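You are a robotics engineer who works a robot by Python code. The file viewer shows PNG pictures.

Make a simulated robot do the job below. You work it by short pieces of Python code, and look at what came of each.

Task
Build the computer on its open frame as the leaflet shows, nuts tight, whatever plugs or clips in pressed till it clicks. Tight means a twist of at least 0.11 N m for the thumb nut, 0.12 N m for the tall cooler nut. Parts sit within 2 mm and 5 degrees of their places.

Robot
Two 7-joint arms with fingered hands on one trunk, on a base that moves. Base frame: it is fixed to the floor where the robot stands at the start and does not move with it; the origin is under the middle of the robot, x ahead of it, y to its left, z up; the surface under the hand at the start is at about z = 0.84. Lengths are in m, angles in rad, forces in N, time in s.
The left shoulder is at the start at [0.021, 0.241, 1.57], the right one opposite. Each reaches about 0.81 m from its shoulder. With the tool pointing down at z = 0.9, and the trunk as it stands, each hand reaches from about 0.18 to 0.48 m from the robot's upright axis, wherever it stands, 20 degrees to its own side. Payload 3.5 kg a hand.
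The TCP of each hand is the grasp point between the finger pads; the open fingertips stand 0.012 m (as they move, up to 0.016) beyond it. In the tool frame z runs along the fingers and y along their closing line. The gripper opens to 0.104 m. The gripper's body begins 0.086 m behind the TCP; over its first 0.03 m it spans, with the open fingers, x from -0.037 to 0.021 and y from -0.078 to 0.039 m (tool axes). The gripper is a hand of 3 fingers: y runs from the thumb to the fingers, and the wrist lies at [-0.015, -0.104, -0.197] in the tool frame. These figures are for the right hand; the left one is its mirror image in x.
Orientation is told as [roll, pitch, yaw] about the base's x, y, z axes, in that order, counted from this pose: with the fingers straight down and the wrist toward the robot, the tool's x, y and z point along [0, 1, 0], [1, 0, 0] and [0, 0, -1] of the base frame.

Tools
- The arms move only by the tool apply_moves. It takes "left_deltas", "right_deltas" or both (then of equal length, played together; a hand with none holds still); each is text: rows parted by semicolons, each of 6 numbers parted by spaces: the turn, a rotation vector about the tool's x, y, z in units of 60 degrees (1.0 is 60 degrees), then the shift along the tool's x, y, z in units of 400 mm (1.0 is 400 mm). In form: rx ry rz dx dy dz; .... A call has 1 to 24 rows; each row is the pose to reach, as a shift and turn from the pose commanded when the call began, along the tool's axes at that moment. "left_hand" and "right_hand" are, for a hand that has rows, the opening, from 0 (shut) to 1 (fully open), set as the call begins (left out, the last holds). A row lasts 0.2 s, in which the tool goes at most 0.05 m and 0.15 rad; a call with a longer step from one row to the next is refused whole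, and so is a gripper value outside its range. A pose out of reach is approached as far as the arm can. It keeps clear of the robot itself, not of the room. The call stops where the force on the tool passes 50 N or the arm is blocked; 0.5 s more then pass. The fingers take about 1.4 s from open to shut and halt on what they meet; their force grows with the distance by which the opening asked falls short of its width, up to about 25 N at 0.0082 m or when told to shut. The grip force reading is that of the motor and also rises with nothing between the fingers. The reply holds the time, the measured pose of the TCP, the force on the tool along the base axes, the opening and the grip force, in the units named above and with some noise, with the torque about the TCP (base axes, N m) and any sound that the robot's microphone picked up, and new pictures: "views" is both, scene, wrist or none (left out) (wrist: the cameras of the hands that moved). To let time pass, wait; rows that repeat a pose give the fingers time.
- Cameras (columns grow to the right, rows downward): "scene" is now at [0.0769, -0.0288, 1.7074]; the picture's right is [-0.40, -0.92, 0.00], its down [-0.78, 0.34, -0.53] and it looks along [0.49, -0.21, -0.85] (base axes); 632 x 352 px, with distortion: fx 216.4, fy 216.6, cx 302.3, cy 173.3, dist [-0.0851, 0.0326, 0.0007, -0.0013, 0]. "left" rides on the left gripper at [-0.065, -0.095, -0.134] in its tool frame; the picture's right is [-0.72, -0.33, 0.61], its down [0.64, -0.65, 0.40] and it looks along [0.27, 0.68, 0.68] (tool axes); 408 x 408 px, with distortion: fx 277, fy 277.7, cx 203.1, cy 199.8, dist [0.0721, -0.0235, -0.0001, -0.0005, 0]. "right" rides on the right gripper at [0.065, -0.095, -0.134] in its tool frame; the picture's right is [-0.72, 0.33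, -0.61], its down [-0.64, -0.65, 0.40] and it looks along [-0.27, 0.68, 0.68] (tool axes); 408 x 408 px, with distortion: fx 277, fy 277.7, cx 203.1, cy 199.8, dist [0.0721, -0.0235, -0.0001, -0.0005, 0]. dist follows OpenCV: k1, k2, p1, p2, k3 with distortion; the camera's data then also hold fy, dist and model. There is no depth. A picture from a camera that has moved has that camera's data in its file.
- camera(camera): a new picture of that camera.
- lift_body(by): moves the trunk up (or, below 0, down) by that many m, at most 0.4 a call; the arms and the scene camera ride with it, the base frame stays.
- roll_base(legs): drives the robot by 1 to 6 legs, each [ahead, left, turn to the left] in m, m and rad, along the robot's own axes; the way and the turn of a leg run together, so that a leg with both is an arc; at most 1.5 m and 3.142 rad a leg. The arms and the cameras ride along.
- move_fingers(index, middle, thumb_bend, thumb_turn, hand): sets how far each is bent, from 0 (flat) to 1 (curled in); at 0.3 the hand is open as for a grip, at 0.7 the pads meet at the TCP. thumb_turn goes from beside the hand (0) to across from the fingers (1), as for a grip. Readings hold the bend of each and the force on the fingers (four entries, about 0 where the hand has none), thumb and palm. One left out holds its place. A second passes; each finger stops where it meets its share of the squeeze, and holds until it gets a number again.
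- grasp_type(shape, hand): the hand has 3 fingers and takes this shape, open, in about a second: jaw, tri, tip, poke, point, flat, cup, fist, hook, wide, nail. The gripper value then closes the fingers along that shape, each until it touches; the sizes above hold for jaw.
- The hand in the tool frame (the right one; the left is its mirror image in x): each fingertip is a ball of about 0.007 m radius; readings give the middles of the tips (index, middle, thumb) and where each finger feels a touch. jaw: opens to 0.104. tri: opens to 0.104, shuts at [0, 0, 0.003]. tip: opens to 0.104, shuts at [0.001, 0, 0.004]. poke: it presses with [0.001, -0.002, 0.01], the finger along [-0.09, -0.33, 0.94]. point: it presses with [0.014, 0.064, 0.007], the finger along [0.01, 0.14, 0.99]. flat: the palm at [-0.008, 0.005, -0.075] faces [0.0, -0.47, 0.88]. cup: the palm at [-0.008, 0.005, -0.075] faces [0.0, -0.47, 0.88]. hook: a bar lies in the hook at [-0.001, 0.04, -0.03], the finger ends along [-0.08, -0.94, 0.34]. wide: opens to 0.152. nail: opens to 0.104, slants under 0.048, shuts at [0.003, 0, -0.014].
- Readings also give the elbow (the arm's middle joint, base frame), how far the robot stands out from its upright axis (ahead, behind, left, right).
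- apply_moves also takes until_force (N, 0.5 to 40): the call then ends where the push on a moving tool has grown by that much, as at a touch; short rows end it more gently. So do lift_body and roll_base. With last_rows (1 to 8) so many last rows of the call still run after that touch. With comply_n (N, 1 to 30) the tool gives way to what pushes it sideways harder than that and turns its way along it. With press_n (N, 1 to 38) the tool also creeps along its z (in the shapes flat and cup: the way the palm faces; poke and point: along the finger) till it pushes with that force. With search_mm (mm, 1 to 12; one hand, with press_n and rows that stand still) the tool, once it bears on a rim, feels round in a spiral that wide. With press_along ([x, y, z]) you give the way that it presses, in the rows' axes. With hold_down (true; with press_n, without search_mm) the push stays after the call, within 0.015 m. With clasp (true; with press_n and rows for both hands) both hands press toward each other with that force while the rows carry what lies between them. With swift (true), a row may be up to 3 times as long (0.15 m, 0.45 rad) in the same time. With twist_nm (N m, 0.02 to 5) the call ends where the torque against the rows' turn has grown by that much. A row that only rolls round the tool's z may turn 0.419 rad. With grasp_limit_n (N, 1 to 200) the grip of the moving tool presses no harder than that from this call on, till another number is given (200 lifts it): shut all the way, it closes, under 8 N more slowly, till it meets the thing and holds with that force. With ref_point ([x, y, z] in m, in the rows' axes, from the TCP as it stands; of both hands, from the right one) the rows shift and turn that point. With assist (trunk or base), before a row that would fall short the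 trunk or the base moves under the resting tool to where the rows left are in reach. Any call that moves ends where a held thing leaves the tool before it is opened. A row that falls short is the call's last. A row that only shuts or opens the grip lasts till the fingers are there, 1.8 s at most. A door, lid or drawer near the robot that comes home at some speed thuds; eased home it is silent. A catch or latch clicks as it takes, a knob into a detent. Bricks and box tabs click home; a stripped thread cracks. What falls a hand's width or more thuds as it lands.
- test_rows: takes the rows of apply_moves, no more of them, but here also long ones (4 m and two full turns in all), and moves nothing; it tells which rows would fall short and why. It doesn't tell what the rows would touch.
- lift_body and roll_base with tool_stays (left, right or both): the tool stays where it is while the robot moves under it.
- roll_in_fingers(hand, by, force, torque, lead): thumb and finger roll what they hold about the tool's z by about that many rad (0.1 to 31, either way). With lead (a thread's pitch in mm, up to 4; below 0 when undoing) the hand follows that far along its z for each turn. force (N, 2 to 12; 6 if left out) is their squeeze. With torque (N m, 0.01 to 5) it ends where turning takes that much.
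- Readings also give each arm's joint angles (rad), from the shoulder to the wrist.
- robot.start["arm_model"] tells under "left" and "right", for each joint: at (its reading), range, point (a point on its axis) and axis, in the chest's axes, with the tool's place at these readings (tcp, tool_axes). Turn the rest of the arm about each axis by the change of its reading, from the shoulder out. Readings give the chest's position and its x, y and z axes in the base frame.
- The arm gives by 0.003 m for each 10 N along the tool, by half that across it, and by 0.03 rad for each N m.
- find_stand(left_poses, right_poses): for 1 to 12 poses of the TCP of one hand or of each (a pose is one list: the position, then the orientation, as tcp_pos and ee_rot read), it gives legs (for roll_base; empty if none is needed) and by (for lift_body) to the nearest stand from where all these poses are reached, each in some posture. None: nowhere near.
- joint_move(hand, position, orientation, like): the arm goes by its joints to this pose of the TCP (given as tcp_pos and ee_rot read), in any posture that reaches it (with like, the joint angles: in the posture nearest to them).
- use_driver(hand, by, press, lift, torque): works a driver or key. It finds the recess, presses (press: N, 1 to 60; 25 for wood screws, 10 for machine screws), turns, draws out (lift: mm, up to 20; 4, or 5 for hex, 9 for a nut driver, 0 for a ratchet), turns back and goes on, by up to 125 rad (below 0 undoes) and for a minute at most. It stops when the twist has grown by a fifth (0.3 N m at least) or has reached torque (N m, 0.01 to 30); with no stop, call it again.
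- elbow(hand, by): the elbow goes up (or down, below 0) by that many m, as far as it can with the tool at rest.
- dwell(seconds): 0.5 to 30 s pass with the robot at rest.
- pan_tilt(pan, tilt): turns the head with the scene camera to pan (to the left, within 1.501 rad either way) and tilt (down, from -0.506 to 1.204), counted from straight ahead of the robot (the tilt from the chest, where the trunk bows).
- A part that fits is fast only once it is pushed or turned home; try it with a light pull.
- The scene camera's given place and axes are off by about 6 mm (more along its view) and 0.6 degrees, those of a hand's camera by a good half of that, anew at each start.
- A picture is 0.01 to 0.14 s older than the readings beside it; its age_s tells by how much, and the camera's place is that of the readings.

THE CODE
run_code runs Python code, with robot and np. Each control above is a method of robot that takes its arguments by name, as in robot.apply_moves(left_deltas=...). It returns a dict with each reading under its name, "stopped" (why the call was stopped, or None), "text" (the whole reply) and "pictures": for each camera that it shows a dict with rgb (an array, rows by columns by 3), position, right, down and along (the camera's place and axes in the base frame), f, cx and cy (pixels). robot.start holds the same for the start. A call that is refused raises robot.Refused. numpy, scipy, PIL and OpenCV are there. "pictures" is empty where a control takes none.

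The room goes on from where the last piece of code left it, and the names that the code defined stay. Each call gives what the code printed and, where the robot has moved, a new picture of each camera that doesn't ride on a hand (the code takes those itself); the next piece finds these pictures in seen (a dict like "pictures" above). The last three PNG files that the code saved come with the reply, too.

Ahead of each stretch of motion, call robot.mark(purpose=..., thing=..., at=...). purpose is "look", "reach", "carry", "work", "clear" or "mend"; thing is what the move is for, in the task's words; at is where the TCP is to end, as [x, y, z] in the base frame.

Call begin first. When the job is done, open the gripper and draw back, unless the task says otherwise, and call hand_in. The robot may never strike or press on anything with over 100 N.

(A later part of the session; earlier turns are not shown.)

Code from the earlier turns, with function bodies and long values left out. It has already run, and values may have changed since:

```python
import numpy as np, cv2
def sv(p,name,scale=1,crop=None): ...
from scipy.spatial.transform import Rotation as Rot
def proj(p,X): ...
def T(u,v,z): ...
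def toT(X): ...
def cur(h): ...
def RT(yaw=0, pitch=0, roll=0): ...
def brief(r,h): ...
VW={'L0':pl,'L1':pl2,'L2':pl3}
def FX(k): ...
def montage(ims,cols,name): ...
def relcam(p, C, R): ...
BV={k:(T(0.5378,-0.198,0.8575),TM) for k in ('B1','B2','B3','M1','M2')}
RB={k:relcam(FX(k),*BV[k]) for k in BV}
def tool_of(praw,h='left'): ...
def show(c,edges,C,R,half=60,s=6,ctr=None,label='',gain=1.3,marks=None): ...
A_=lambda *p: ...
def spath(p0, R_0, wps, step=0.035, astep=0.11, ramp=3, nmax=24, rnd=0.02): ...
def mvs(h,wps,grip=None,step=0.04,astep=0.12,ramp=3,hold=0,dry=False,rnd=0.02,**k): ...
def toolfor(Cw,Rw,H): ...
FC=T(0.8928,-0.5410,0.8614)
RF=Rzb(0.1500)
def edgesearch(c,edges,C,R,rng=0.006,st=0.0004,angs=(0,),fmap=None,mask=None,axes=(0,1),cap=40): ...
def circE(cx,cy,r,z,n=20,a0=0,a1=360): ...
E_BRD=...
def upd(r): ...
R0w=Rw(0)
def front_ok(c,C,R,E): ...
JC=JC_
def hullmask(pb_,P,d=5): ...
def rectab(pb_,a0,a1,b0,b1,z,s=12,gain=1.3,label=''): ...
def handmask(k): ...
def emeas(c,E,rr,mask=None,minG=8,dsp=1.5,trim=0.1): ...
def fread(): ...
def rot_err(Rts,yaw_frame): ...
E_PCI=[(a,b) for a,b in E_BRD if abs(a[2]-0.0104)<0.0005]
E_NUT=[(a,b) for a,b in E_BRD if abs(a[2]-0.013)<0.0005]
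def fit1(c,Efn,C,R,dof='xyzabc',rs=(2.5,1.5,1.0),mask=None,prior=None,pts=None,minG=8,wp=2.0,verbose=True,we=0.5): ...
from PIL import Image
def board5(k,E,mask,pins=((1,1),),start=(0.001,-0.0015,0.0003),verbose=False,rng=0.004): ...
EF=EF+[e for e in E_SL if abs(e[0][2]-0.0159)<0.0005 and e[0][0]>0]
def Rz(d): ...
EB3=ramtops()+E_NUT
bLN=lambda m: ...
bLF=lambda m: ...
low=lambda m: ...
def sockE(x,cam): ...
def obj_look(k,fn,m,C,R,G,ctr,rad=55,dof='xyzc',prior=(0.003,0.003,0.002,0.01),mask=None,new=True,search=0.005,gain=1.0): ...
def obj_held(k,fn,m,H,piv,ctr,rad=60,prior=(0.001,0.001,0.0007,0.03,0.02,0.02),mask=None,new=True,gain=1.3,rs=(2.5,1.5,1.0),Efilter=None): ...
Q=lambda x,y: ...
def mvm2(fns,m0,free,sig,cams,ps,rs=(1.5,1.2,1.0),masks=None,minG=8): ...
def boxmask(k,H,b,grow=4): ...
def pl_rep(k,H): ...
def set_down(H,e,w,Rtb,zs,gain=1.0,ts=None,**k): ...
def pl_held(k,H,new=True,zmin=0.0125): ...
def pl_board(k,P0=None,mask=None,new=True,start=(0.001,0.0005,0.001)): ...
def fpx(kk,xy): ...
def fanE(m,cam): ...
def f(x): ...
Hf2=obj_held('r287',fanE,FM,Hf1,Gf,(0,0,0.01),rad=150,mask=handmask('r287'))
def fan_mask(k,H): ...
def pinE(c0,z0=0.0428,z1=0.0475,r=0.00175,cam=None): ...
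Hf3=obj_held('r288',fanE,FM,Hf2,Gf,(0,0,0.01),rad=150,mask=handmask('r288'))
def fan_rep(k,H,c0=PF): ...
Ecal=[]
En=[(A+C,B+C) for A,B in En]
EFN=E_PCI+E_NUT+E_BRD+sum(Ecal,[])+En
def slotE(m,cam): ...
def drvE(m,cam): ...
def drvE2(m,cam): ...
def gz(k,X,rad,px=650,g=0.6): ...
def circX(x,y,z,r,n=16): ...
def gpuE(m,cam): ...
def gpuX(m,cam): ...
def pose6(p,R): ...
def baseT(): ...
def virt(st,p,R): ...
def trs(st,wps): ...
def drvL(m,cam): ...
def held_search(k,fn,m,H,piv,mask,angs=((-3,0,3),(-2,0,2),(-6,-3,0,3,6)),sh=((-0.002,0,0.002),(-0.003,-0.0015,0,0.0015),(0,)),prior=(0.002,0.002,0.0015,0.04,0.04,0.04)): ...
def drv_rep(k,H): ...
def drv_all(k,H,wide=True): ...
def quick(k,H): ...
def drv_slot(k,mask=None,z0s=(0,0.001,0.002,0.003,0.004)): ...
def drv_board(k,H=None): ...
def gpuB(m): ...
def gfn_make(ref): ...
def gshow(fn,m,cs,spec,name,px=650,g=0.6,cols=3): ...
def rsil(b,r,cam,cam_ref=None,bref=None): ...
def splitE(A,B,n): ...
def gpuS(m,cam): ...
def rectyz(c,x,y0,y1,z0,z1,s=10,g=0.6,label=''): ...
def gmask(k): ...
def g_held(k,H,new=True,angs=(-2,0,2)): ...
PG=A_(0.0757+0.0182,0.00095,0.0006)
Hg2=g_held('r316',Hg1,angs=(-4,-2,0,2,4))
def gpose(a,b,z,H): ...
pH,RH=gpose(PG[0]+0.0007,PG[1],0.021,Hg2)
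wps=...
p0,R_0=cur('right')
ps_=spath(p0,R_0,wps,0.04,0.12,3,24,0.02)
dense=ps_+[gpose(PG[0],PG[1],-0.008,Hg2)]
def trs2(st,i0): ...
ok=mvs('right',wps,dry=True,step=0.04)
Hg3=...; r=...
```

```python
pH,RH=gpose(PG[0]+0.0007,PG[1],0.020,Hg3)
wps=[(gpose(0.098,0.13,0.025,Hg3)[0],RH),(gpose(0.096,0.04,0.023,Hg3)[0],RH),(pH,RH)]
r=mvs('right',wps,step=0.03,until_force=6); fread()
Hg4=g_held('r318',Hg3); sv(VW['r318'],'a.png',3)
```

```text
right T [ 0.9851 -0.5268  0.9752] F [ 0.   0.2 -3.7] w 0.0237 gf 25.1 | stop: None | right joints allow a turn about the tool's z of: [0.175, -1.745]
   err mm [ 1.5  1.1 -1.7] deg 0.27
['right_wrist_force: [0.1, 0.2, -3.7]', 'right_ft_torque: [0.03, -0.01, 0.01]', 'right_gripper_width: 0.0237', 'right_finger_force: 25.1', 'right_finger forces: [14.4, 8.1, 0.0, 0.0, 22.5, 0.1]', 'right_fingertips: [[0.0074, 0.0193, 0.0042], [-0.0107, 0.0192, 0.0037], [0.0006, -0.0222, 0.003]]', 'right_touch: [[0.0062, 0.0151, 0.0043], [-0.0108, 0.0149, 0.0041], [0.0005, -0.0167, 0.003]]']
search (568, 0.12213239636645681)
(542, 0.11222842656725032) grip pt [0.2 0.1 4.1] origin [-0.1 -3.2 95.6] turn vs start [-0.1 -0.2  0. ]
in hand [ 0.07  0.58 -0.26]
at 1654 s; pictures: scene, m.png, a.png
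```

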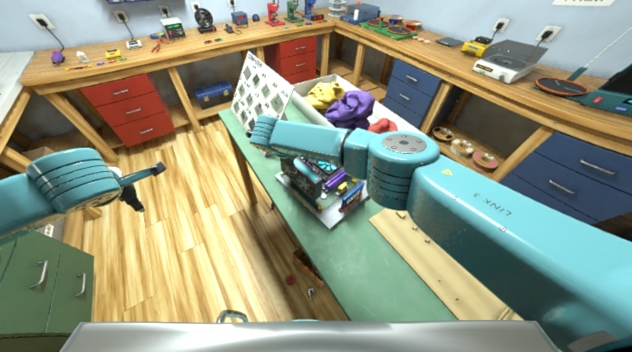

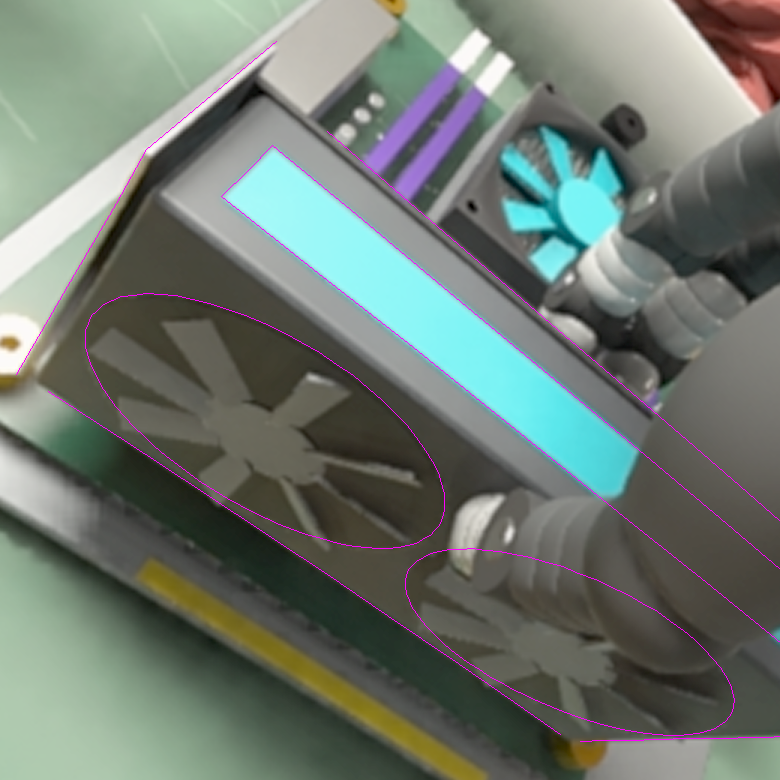

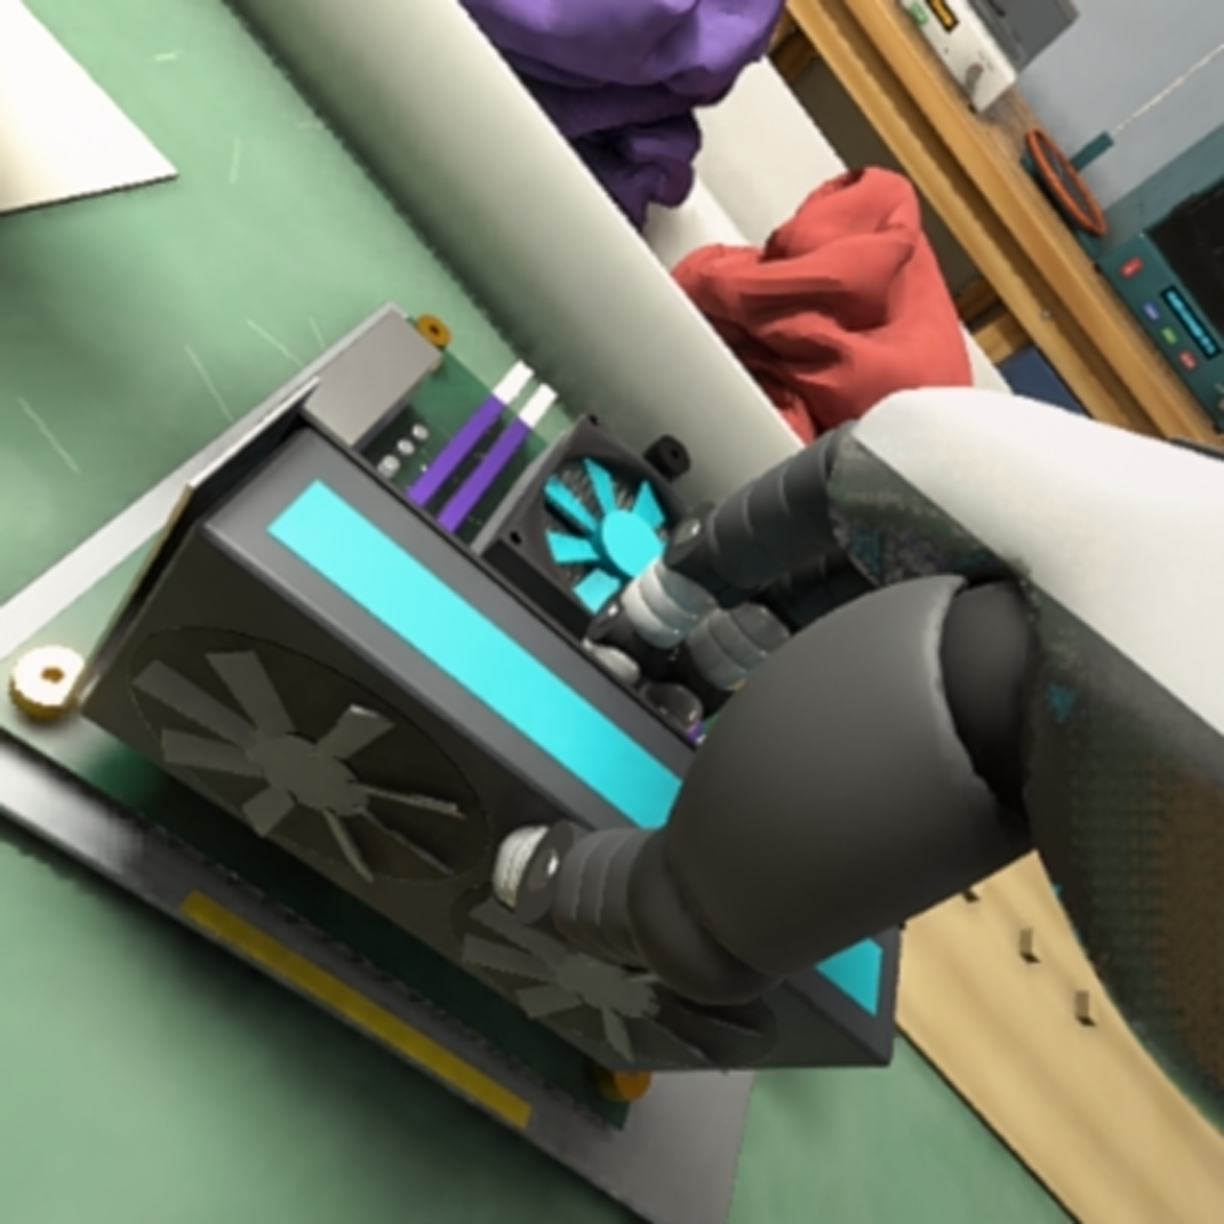

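```python
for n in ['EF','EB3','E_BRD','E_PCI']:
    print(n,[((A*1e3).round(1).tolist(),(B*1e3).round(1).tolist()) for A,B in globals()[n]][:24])
print(len(E_NUT),[np.mean([e[0] for e in E_NUT[i:i+12]],0).round(4) for i in range(0,len(E_NUT),12)])
c=relcam(FX('r318'),FC+RF@A_(0.0007,0,0.0007),RF)
im=np.array(show(c,front_ok(c,np.zeros(3),np.eye(3),EF+EB3+E_BRD+E_NUT+sum(Ecal[:2],[])),np.zeros(3),np.eye(3),204,4,ctr=c['position']+c['along']*0.2))
m=cv2.resize(gmask('r318').astype(np.uint8),None,fx=4,fy=4,interpolation=cv2.INTER_NEAREST); cs_,_=cv2.findContours(m,cv2.RETR_LIST,cv2.CHAIN_APPROX_SIMPLE); cv2.drawContours(im,cs_,-1,(255,255,0),1); Image.fromarray(im).save('a.png')
```

```text
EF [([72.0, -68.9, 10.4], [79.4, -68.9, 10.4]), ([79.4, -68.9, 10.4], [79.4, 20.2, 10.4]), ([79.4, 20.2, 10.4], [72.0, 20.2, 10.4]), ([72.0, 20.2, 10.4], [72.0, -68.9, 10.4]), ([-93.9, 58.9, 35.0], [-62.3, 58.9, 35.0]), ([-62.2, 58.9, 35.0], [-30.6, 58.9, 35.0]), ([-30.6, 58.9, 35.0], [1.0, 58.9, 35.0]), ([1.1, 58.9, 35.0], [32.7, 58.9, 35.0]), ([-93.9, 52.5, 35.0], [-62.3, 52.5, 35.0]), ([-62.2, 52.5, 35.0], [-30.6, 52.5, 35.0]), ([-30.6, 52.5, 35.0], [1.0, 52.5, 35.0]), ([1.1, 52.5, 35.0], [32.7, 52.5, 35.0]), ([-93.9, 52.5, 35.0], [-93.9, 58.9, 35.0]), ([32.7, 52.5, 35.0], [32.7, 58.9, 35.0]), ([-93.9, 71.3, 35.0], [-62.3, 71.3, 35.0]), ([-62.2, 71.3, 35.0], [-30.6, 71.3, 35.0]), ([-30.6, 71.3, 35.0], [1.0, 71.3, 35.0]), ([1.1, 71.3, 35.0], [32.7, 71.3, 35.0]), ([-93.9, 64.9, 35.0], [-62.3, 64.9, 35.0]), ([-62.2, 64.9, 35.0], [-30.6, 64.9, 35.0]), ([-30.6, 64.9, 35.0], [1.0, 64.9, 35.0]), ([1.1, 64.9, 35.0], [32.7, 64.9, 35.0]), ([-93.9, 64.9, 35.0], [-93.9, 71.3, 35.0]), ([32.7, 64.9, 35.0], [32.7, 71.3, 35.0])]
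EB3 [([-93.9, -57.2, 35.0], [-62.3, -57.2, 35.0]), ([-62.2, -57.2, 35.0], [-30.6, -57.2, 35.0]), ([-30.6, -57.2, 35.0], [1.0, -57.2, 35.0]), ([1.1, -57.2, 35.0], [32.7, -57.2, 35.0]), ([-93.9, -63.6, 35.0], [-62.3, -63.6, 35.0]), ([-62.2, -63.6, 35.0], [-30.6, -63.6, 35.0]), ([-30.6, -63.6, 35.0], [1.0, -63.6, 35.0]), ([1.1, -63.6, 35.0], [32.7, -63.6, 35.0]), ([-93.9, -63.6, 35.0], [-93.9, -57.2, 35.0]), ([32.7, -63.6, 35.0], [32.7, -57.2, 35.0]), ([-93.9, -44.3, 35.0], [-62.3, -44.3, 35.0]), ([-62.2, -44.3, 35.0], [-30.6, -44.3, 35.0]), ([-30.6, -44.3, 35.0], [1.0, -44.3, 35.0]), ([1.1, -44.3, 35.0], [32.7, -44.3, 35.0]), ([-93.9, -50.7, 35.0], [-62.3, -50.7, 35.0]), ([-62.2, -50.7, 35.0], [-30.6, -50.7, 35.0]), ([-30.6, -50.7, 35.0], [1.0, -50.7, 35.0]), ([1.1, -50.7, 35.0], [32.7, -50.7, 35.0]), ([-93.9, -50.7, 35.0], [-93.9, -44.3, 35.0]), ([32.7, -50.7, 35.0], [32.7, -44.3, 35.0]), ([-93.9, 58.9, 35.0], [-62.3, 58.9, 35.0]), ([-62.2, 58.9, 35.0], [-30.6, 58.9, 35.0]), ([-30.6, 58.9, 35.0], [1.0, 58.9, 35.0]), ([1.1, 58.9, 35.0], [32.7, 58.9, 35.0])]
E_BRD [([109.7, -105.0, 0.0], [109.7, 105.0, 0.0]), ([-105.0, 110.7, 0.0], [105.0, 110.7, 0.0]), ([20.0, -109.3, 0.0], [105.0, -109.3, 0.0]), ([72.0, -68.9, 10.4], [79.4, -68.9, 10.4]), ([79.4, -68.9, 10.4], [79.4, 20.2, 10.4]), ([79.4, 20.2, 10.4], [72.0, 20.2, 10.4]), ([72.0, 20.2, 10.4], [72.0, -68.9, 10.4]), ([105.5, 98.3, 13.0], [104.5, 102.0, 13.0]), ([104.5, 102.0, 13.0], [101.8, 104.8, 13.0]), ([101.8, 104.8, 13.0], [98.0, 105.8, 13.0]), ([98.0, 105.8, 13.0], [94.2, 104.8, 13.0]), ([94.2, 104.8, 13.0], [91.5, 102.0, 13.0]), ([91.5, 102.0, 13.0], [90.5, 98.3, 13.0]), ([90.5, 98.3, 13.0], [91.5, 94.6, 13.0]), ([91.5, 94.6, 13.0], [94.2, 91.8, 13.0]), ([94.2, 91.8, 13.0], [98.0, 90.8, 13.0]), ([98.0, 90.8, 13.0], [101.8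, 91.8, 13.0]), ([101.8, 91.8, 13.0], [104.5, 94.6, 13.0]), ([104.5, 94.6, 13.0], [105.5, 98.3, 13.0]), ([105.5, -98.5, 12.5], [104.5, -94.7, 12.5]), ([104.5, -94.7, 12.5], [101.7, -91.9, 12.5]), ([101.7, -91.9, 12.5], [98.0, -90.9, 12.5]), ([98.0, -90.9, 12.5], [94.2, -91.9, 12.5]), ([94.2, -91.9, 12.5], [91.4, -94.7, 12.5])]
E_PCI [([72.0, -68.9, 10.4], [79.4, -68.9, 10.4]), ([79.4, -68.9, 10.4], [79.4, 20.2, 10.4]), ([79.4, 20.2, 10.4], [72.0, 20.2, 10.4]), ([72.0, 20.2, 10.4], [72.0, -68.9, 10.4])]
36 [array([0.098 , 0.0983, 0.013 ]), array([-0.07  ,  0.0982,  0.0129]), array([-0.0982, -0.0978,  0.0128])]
at 1654 s; pictures: a.png
```

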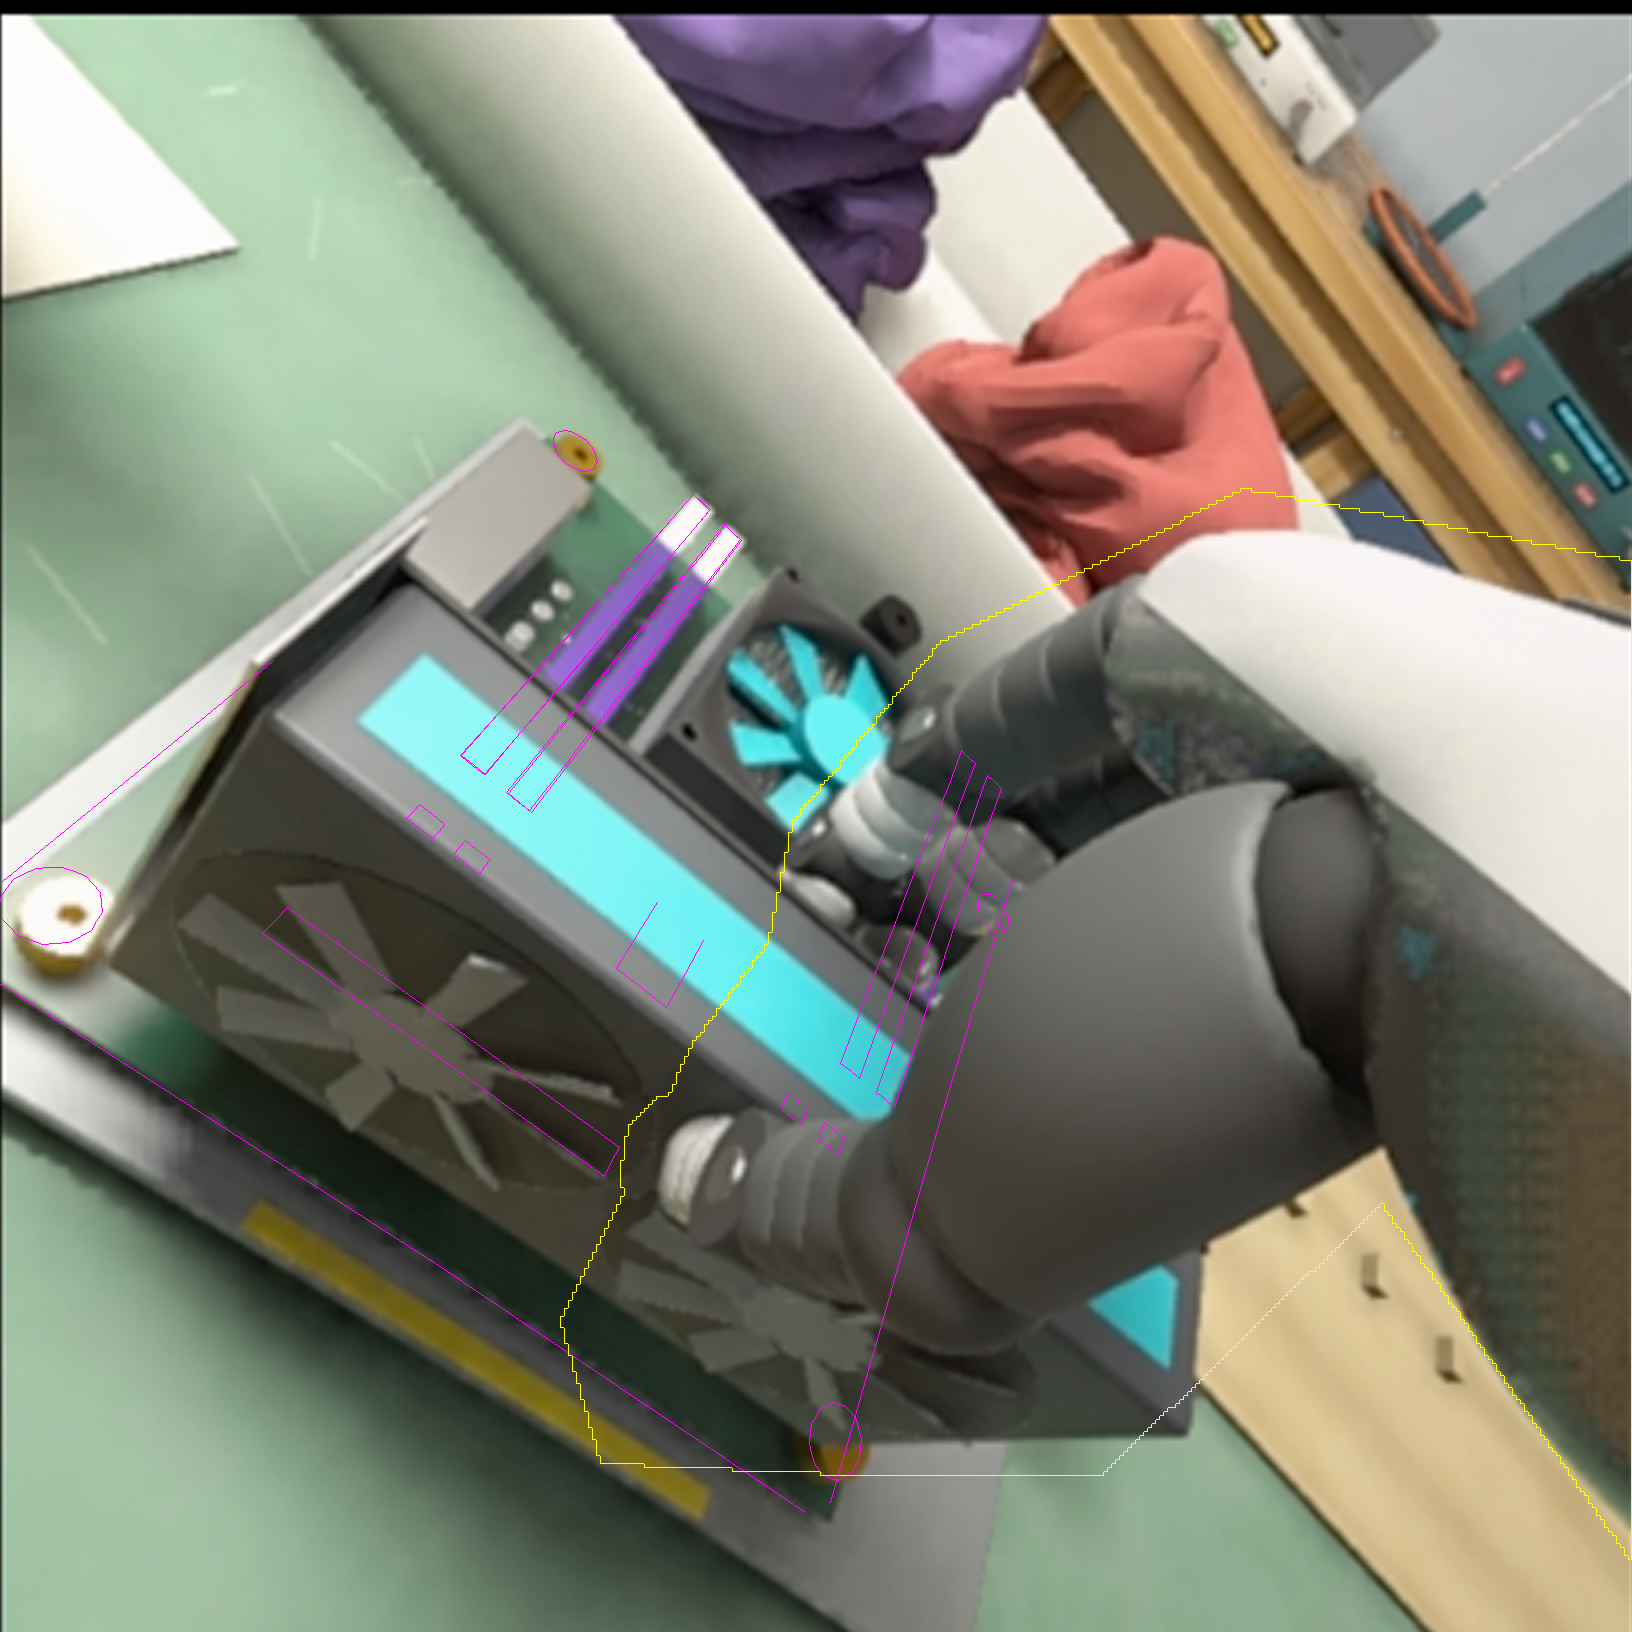

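```python
def poly_mask(P,s=4):
    m=np.zeros((408,408),np.uint8); cv2.fillPoly(m,[np.round(np.array(P)/s).astype(np.int32)],1); return m.astype(bool)
GHM=poly_mask([(1632,600),(1250,500),(1150,535),(1110,570),(900,680),(865,760),(770,840),(760,900),(850,960),(925,1020),(885,1090),(760,1090),(680,1100),(640,1150),(650,1220),(780,1300),(860,1330),(940,1365),(1030,1345),(1090,1290),(1200,1235),(1380,1150),(1632,1530)])
GHM=cv2.dilate(GHM.astype(np.uint8),np.ones((5,5),np.uint8)).astype(bool)
GHM=np.roll(GHM,-3,0)
def gmask(k): return GHM
Hg4=g_held('r318',Hg4,new=False)
for k in ['r292','r293']: board5(k,EFN,handmask(k),pins=(),start=(0.0007,0,0.001),rng=0.005)
RB['r318']=c
ims=[rectab(RB[k],85,135,-130,185,-0.0114,s=5,gain=1.3,label=k)[0] for k in ['r318','r283','r273','r312','r293','r92','r131']]
montage(ims,7,'a.png')
```

```text
search (806, 0.10764474426158162)
(833, 0.1065163259961584) grip pt [0.2 0.2 4.2] origin [-0.1 -3.1 95.7] turn vs start [-0.  0. -0.]
in hand [ 0.11  0.58 -0.28]
board5 (986, 0.11812006911806316) [ 2.6 -1.   0.2] [ 0.02 -0.05  0.23]
board5 (870, 0.11341582135118881) [ 1.2 -0.1  1.3] [-0.04 -0.05  0.21]
at 1654 s; pictures: m.png, a.png
```

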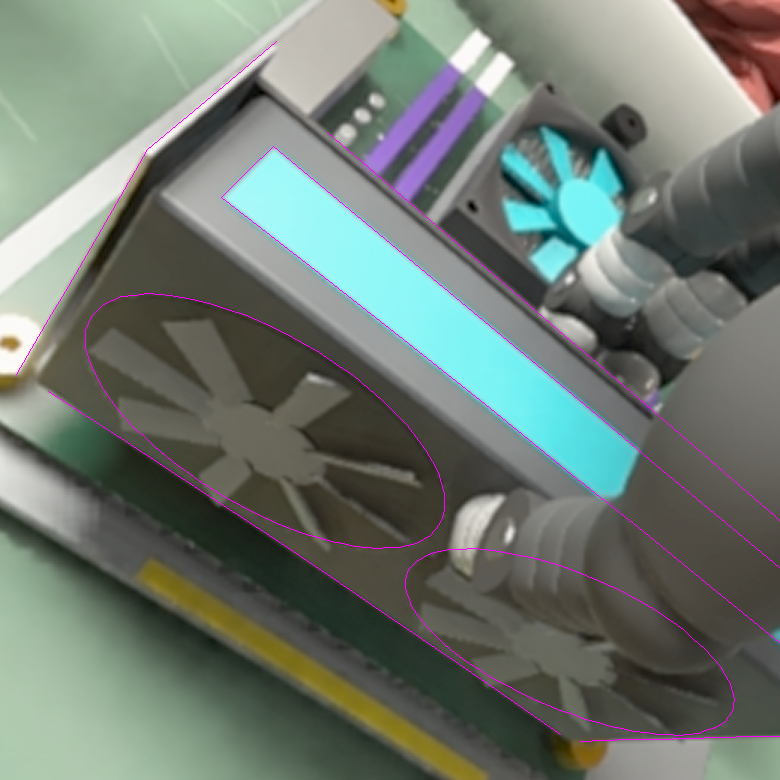

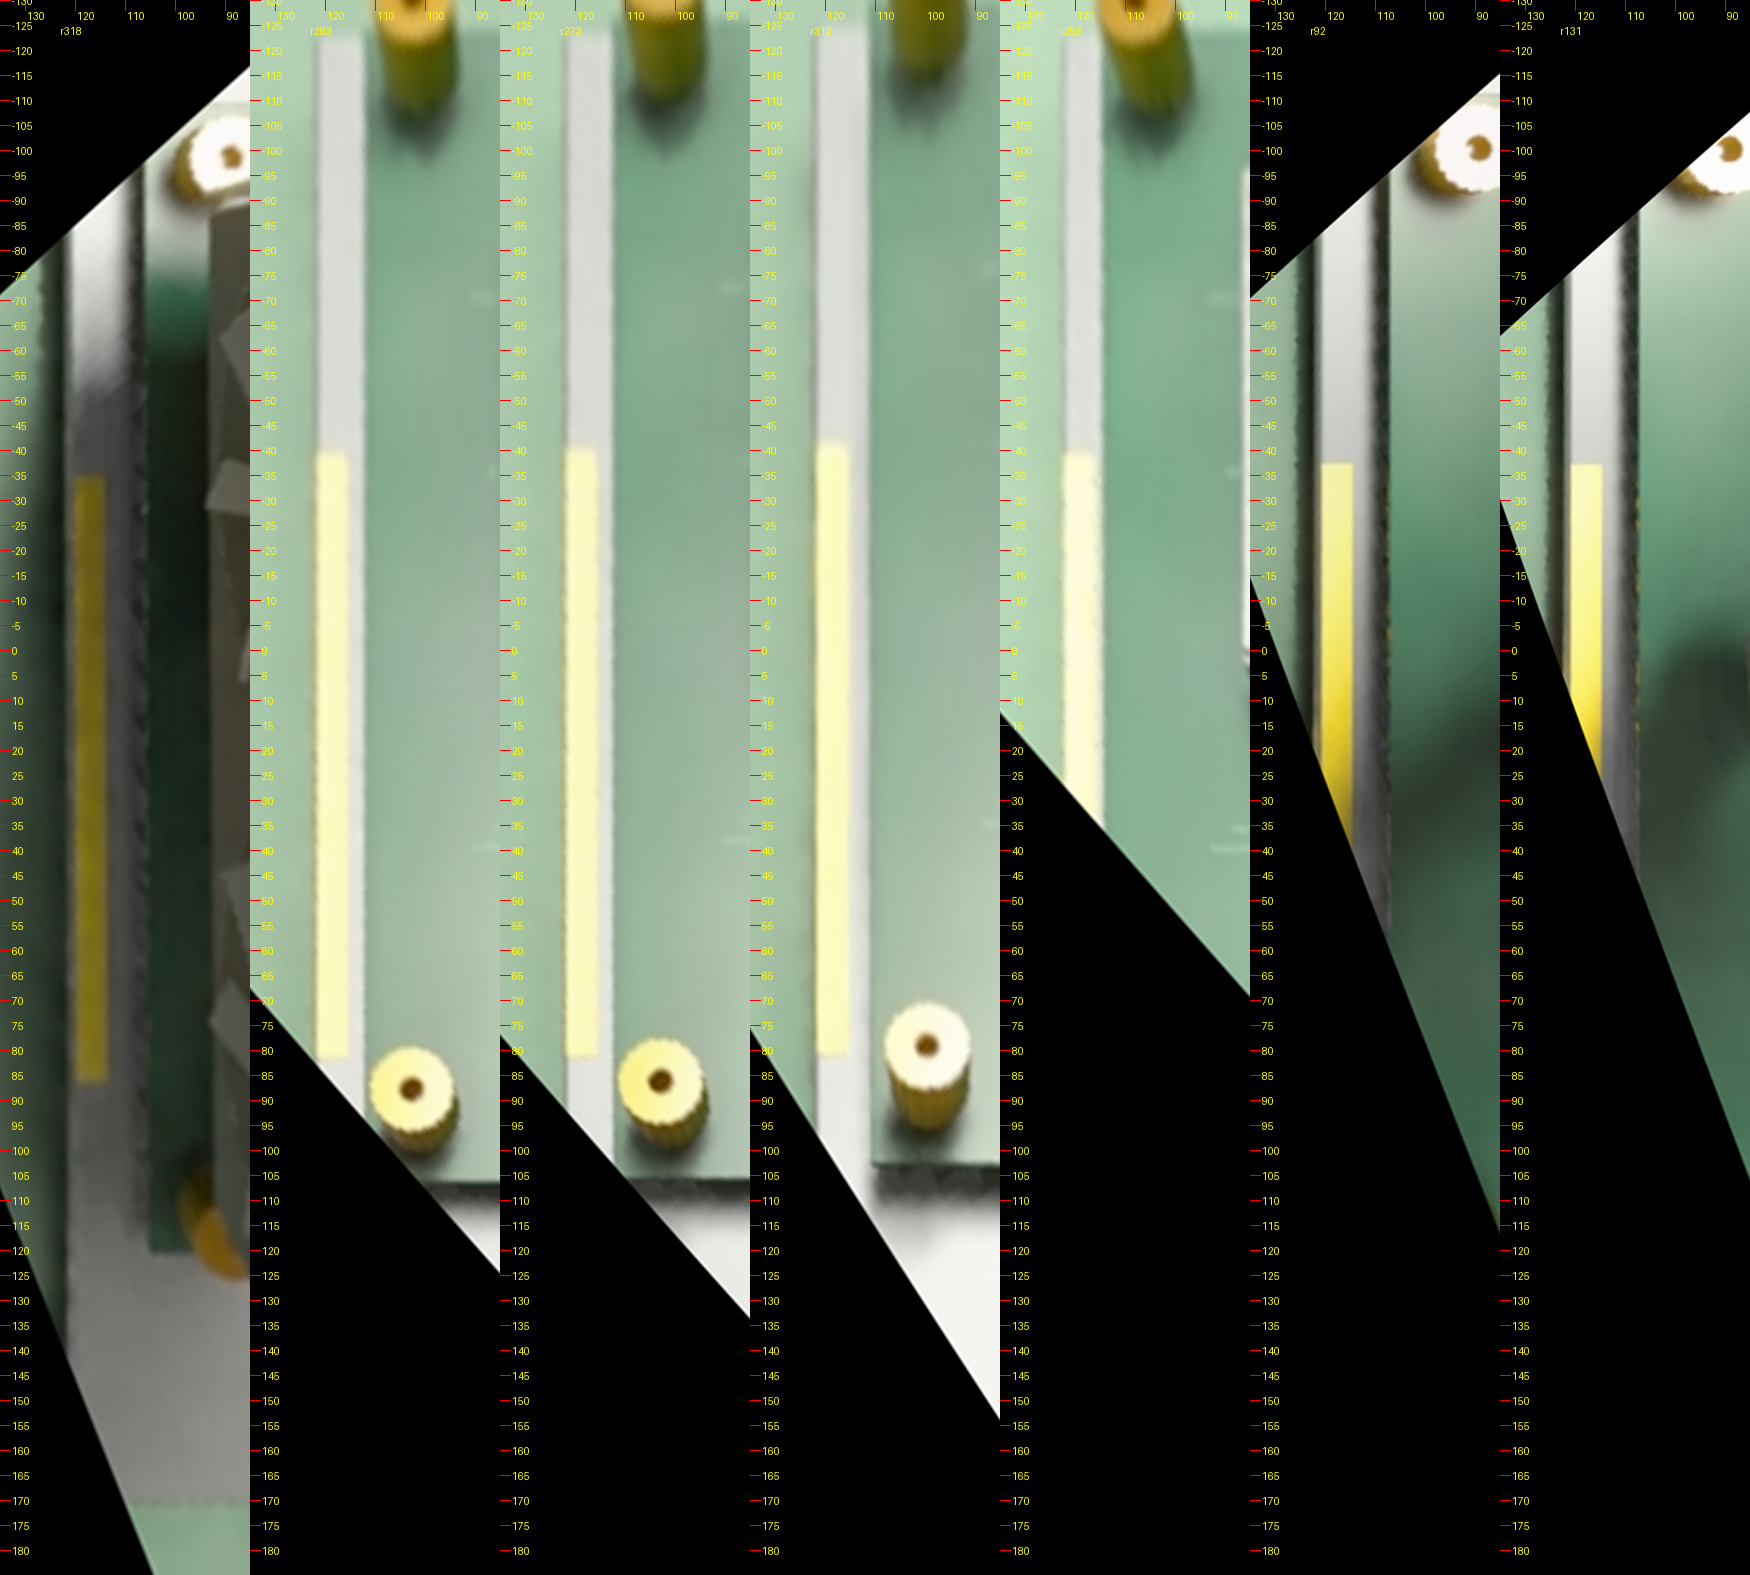

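```python
def rectE(a0,a1,b0,b1,z,n=1):
    P=[A_(a0,b0,z),A_(a1,b0,z),A_(a1,b1,z),A_(a0,b1,z)]; E=[]
    for A,B in zip(P,P[1:]+P[:1]): E+=splitE(A,B,max(1,int(np.linalg.norm(B-A)/0.035)))
    return E
FRM=dict(sa0=0.115,sa1=0.1215,sb0=-0.038,sb1=0.082,sz=-0.010,fa=0.122,fb0=-0.122,fb1=0.168,fz=-0.0105,ba=0.110,bb0=-0.1097,bb1=0.1103,bz=0.0,
         n1a=0.098,n1b=-0.098,n1z=0.0128,n2a=-0.098,n2b=-0.098,n2z=0.0128,n3a=0.098,n3b=0.098,n3z=0.0128,nr=0.0075,
         r0=-0.0603,r1=-0.048,ra0=-0.094,ra1=0.0327,rz=0.035,ia0=-0.070,ia1=0.010,ib0=-0.110,ib1=-0.088,iz=0.030)
def frmE(m,cam,pci=True):
    E=list(E_PCI) if pci else []
    E+=rectE(m['sa0'],m['sa1'],m['sb0'],m['sb1'],m['sz'])
    E+=splitE(A_(m['fa'],-0.118,m['fz']),A_(m['fa'],-0.045,m['fz']),2)+splitE(A_(m['fa'],0.09,m['fz']),A_(m['fa'],0.164,m['fz']),2)
    E+=splitE(A_(0.02,m['fb0'],m['fz']),A_(0.118,m['fb0'],m['fz']),3)+splitE(A_(0.06,m['fb1'],m['fz']),A_(0.118,m['fb1'],m['fz']),2)
    E+=splitE(A_(m['ba'],-0.088,m['bz']),A_(m['ba'],0.088,m['bz']),5)+splitE(A_(0.015,m['bb0'],m['bz']),A_(0.085,m['bb0'],m['bz']),2)+splitE(A_(0.03,m['bb1'],m['bz']),A_(0.108,m['bb1'],m['bz']),2)
    for i in '123': E+=circE(m['n%sa'%i],m['n%sb'%i],m['nr'],m['n%sz'%i],12)
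    for j in '01': E+=rectE(m['ra0'],m['ra1'],m['r'+j]-0.0032,m['r'+j]+0.0032,m['rz'])
    E+=rectE(m['ia0'],m['ia1'],m['ib0'],m['ib1'],m['iz'])
    return E
def bmask(k,boxes,g=2): 
    m=np.zeros((408,408),bool)
    for b in boxes: m|=hullmask(RB[k],[A_(x,y,z) for x in b[0:2] for y in b[2:4] for z in b[4:6]],g)
    return m
FANB=(-0.071,0.009,-0.035,0.045,0.02,0.058)
def gpu_boxmask(k,H): return boxmask(k,H,(-0.0195,0.013,-0.083,0.083,0.010,0.106),2)|boxmask(k,H,(-0.0195,0.013,-0.0865,-0.084,0.013,0.114),2)
ks=['r283','r273','r282','r287','r288','r292','r293','r312','r92','r93','r131','r133','r318']
masks={k:handmask(k)|JC for k in ks}
for k,H in (('r287',Hf2),('r288',Hf3)): masks[k]=masks[k]|boxmask(k,H,(-0.04,0.04,-0.04,0.04,0,0.015),3)
for k in ['r283','r273','r282','r292','r293','r312','r287','r288']: masks[k]=masks[k]|bmask(k,[FANB if k in('r292','r293','r312') else FANB[:5]+(0.043,)])
masks['r318']=GHM|gpu_boxmask('r318',Hg4)
RB['r318']=relcam(FX('r318'),FC+RF@A_(0.0007,0.0015,0.0007),RF)
RM=(sum(Ecal[2:],[])+En)
fns={k:(lambda m,cam:frmE(m,cam)+RM) if k not in('r92','r93','r131','r133','r318') else ((lambda m,cam:[e for e in frmE(m,cam) if abs(e[0][2]-0.035)>0.003]) if k!='r318' else frmE) for k in ks}
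cams={k:RB[k] for k in ks}
def okfn(fn,c):
    idx=[i for i,e in enumerate(fn(FRM,c['position'])) if front_ok(c,np.zeros(3),np.eye(3),[e])]; return fn
ps={k:(0.001,0.002) for k in ks}; ps['r318']=(0.003,0.004)
ims=[show(cams[k],front_ok(cams[k],np.zeros(3),np.eye(3),fns[k](FRM,cams[k]['position'])),np.zeros(3),np.eye(3),204,2,ctr=cams[k]['position']+cams[k]['along']*0.2,label=k) for k in ['r318','r92','r283','r292']]
montage(ims,2,'a.png')
```

```text
at 1654 s; pictures: a.png
```

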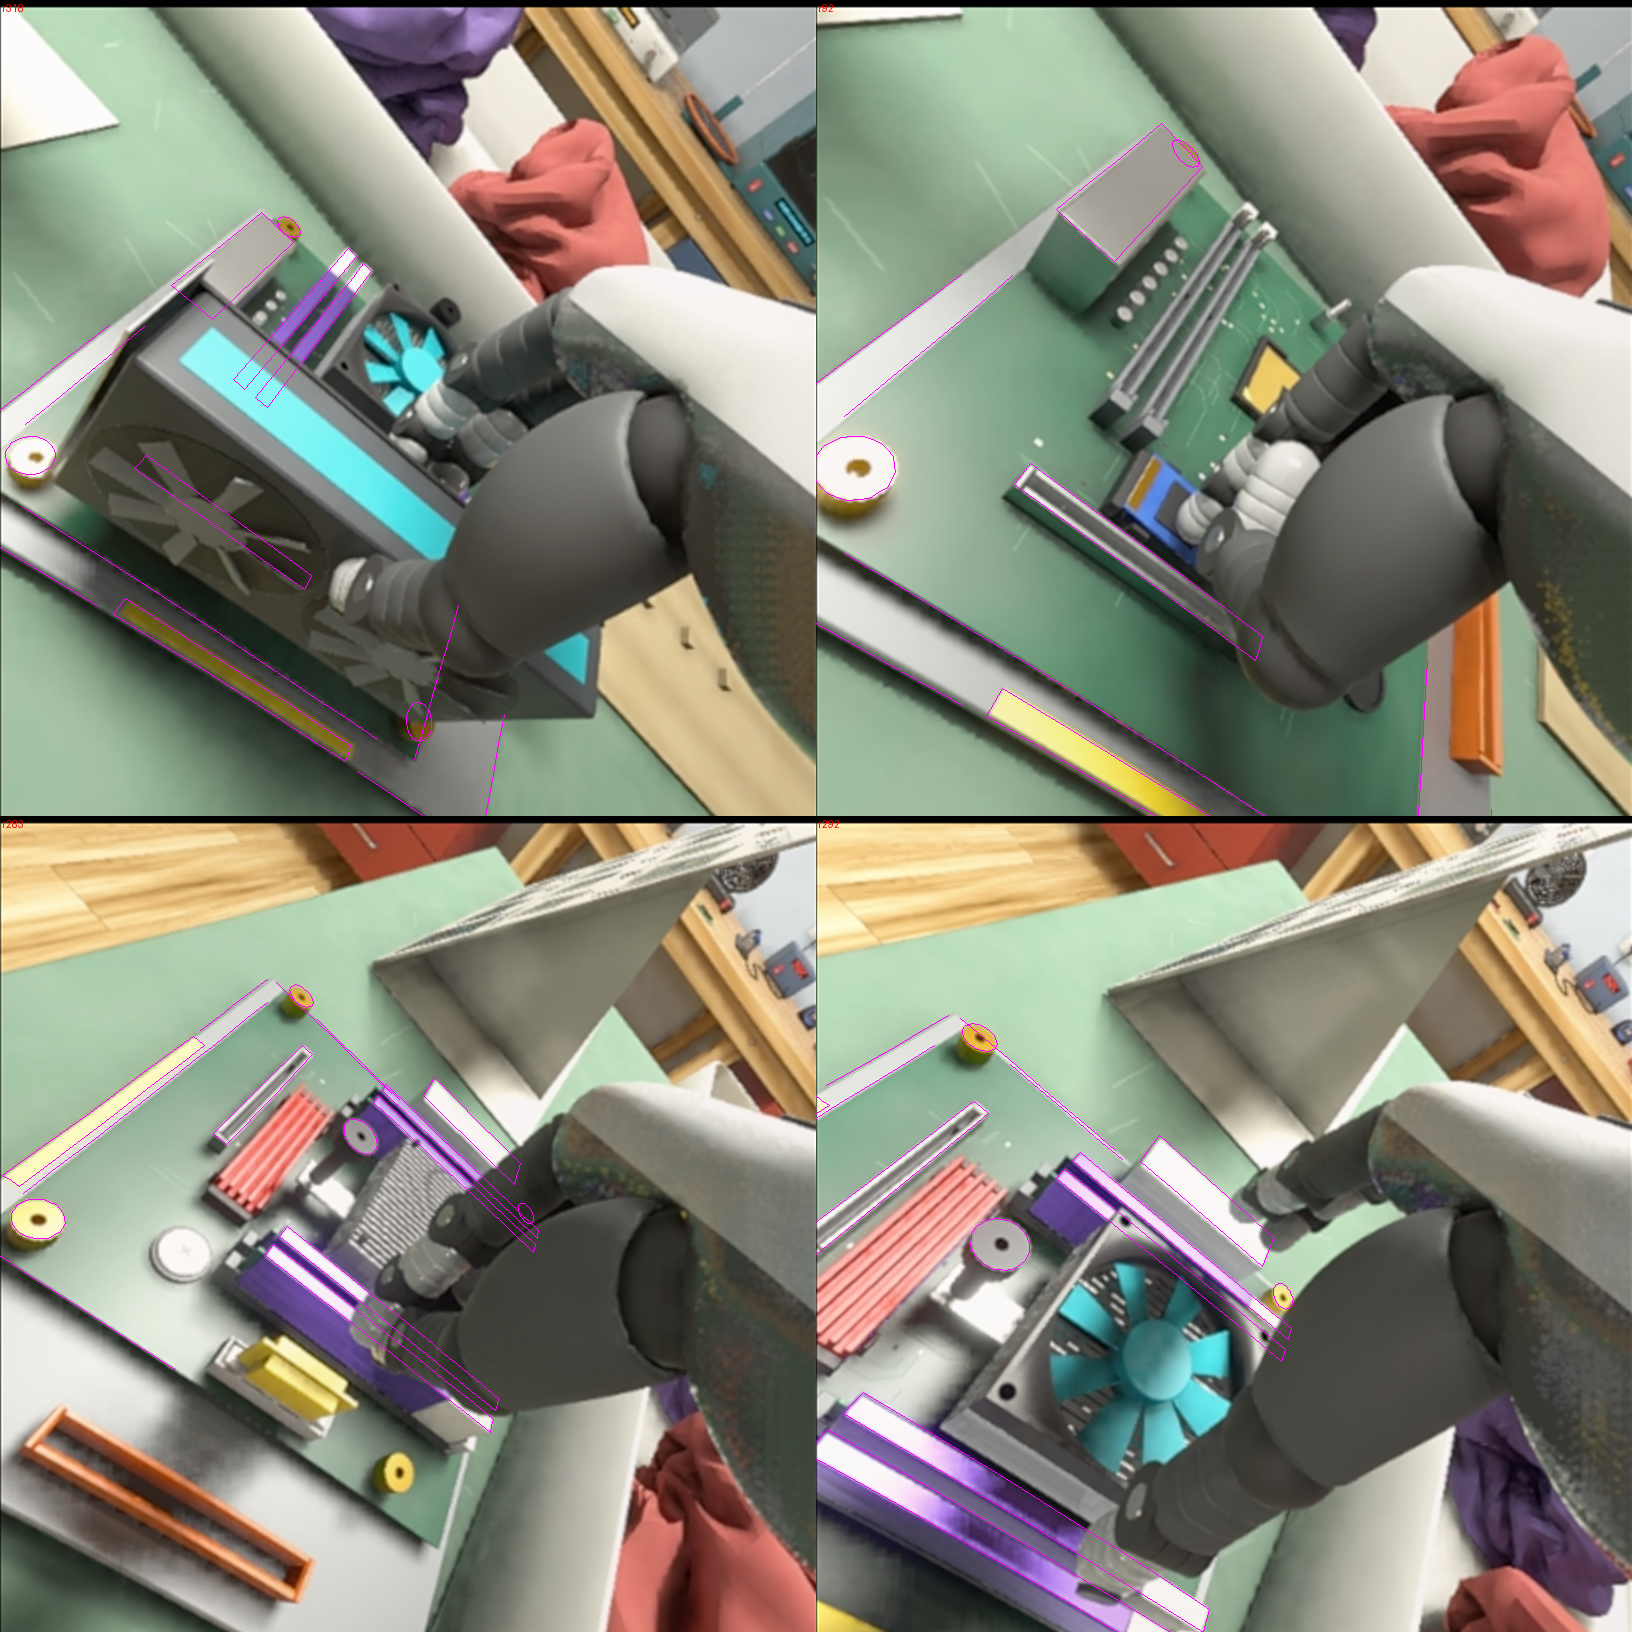

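```python
def sel(fn,keep):
    idx=[i for i,e in enumerate(fn(FRM,None)) if keep(e)]
    return lambda m,cam:(lambda E:[E[i] for i in idx])(fn(m,cam))
f99=sel(lambda m,cam:frmE(m,cam)+RM,lambda e:not(e[0][1]<-0.105 and abs(e[0][2])<0.012 and e[1][1]<-0.105 and abs(e[0][0]-e[1][0])>0.01))
f0=sel(frmE,lambda e:abs(e[0][2]-0.035)>0.003 and not(e[0][0]<-0.085 and abs(e[0][2]-0.0128)<0.001))
fG=sel(lambda m,cam:frmE(m,cam,False),lambda e:not(e[0][2]>0.012 and e[0][1]>0.08))
fns={k:f0 if k in('r92','r93','r131','r133') else (fG if k=='r318' else f99) for k in ks}
free=[k for k in FRM]
FRM1,offs,cs=mvm2(fns,FRM,free,0.0015,cams,ps,rs=(2.5,2,1.5,1.2,1.0),masks=masks,minG=6)
print({k:(np.r_[o[:3]*1e3,np.degrees(o[3:])]).round(2).tolist() for k,o in offs.items()})
c=cs['r318']; show(c,front_ok(c,np.zeros(3),np.eye(3),fG(FRM1,None)),np.zeros(3),np.eye(3),160,6,ctr=A_(0.04,-0.045,0.02)).save('a.png')
```

```text
n 10613 med 0.10 {'sa0': 114.81, 'sa1': 120.94, 'sb0': -37.87, 'sb1': 82.0, 'sz': -9.61, 'fa': 121.77, 'fb0': -122.58, 'fb1': 167.4, 'fz': -13.23, 'ba': 109.58, 'bb0': -109.39, 'bb1': 109.89, 'bz': -0.53, 'n1a': 97.49, 'n1b': -97.65, 'n1z': 12.0, 'n2a': -97.82, 'n2b': -97.67, 'n2z': 12.67, 'n3a': 97.93, 'n3b': 97.97, 'n3z': 12.3, 'nr': 7.6, 'r0': -60.76, 'r1': -48.42, 'ra0': -94.53, 'ra1': 32.57, 'rz': 34.07, 'ia0': -71.0, 'ia1': 9.29, 'ib0': -109.54, 'ib1': -86.2, 'iz': 29.17}
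{'r283': [0.02, 0.29, 0.39, -0.09, 0.14, -0.08], 'r273': [0.11, -0.04, 0.07, -0.26, -0.01, -0.07], 'r282': [0.07, 0.1, 0.34, -0.14, 0.04, -0.06], 'r287': [-0.04, -0.28, 0.03, -0.36, -0.07, 0.04], 'r288': [-0.08, -0.29, 0.16, -0.4, -0.09, 0.07], 'r292': [0.01, -0.34, -0.17, -0.37, -0.19, 0.06], 'r293': [-0.16, 0.37, 0.75, -0.13, -0.0, 0.18], 'r312': [0.09, 0.3, 0.6, -0.19, -0.05, -0.05], 'r92': [0.01, -0.06, 0.34, 0.1, 0.1, 0.01], 'r93': [0.0, -0.02, 0.18, 0.13, 0.02, -0.03], 'r131': [0.18, 0.11, 0.63, 0.04, 0.07, -0.05], 'r133': [0.17, 0.06, 0.65, 0.03, 0.07, -0.03], 'r318': [-0.22, 0.34, 1.45, 0.72, 0.0, 0.06]}
at 1654 s; pictures: a.png
```

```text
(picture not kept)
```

```python
def g_board(k,H,m=None,prior=(0.003,0.003,0.002,0.0015,0.0015,0.002),start=(0.0007,0.001,0.001),rng=0.005,verbose=True,fn=None):
    m=m or FRM1; fn=fn or fG; mk=GHM|gpu_boxmask(k,H); c=FX(k); E=front_ok(c,FC,RF,fn(m,None)); RF1=RF@Rz(0.15)
    C,R=edgesearch(c,E,FC+RF@A_(*start),RF1,rng=rng,st=0.0004,mask=mk)
    C,R=fit1(c,lambda cam:E,C,R,'xyzabc',rs=(2,1.5,1.0),mask=mk,prior=list(prior),minG=6,verbose=False)
    print('board',fit1.q,(RF.T@(C-FC)*1e3).round(1),np.degrees(Rot.from_matrix(RF.T@R).as_rotvec()).round(2))
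    RB[k]=relcam(c,C,R); BV[k]=(C,R); pt,Rt=tool_of(VW[k],'right'); pb=RB[k]
    if verbose:
        D=emeas(pb,E,2.5,mk,6); EA=np.array(E); Ps=EA[D[0],0]*(1-D[1])+EA[D[0],1]*D[1]; ee=((proj(pb,Ps).reshape(-1,2)-D[2])*D[3]).sum(1)
        print([(((EA[i,0]+EA[i,1])*500).round(0).astype(int).tolist(),round(float(np.median(ee[D[0]==i])),1)) for i in np.unique(D[0]) if abs(np.median(ee[D[0]==i]))>0.4])
    return pb,R.T@(pt-C),R.T@Rt
pb,tb,Rtb=g_board('r318',Hg4)
show(pb,front_ok(pb,np.zeros(3),np.eye(3),fG(FRM1,None)),np.zeros(3),np.eye(3),160,6,ctr=A_(0.06,-0.03,0.0)).save('a.png')
```

```text
board (749, 0.19493607782945133) [0.4 1.8 1.6] [ 0.12 -0.05  0.28]
[([118, -38, -10], -0.5), ([121, -18, -10], 2.3), ([122, -63, -13], -2.0), ([122, 146, -13], 0.6), ([69, -123, -13], -0.6), ([104, 167, -13], -1.4), ([110, -35, -1], -0.5), ([103, -92, 12], 0.5), ([99, -105, 12], -0.5), ([-93, -92, 13], 1.1), ([-96, -91, 13], 0.9), ([-93, -103, 13], 1.0), ([-73, -64, 34], 0.6)]
at 1654 s; pictures: a.png
```

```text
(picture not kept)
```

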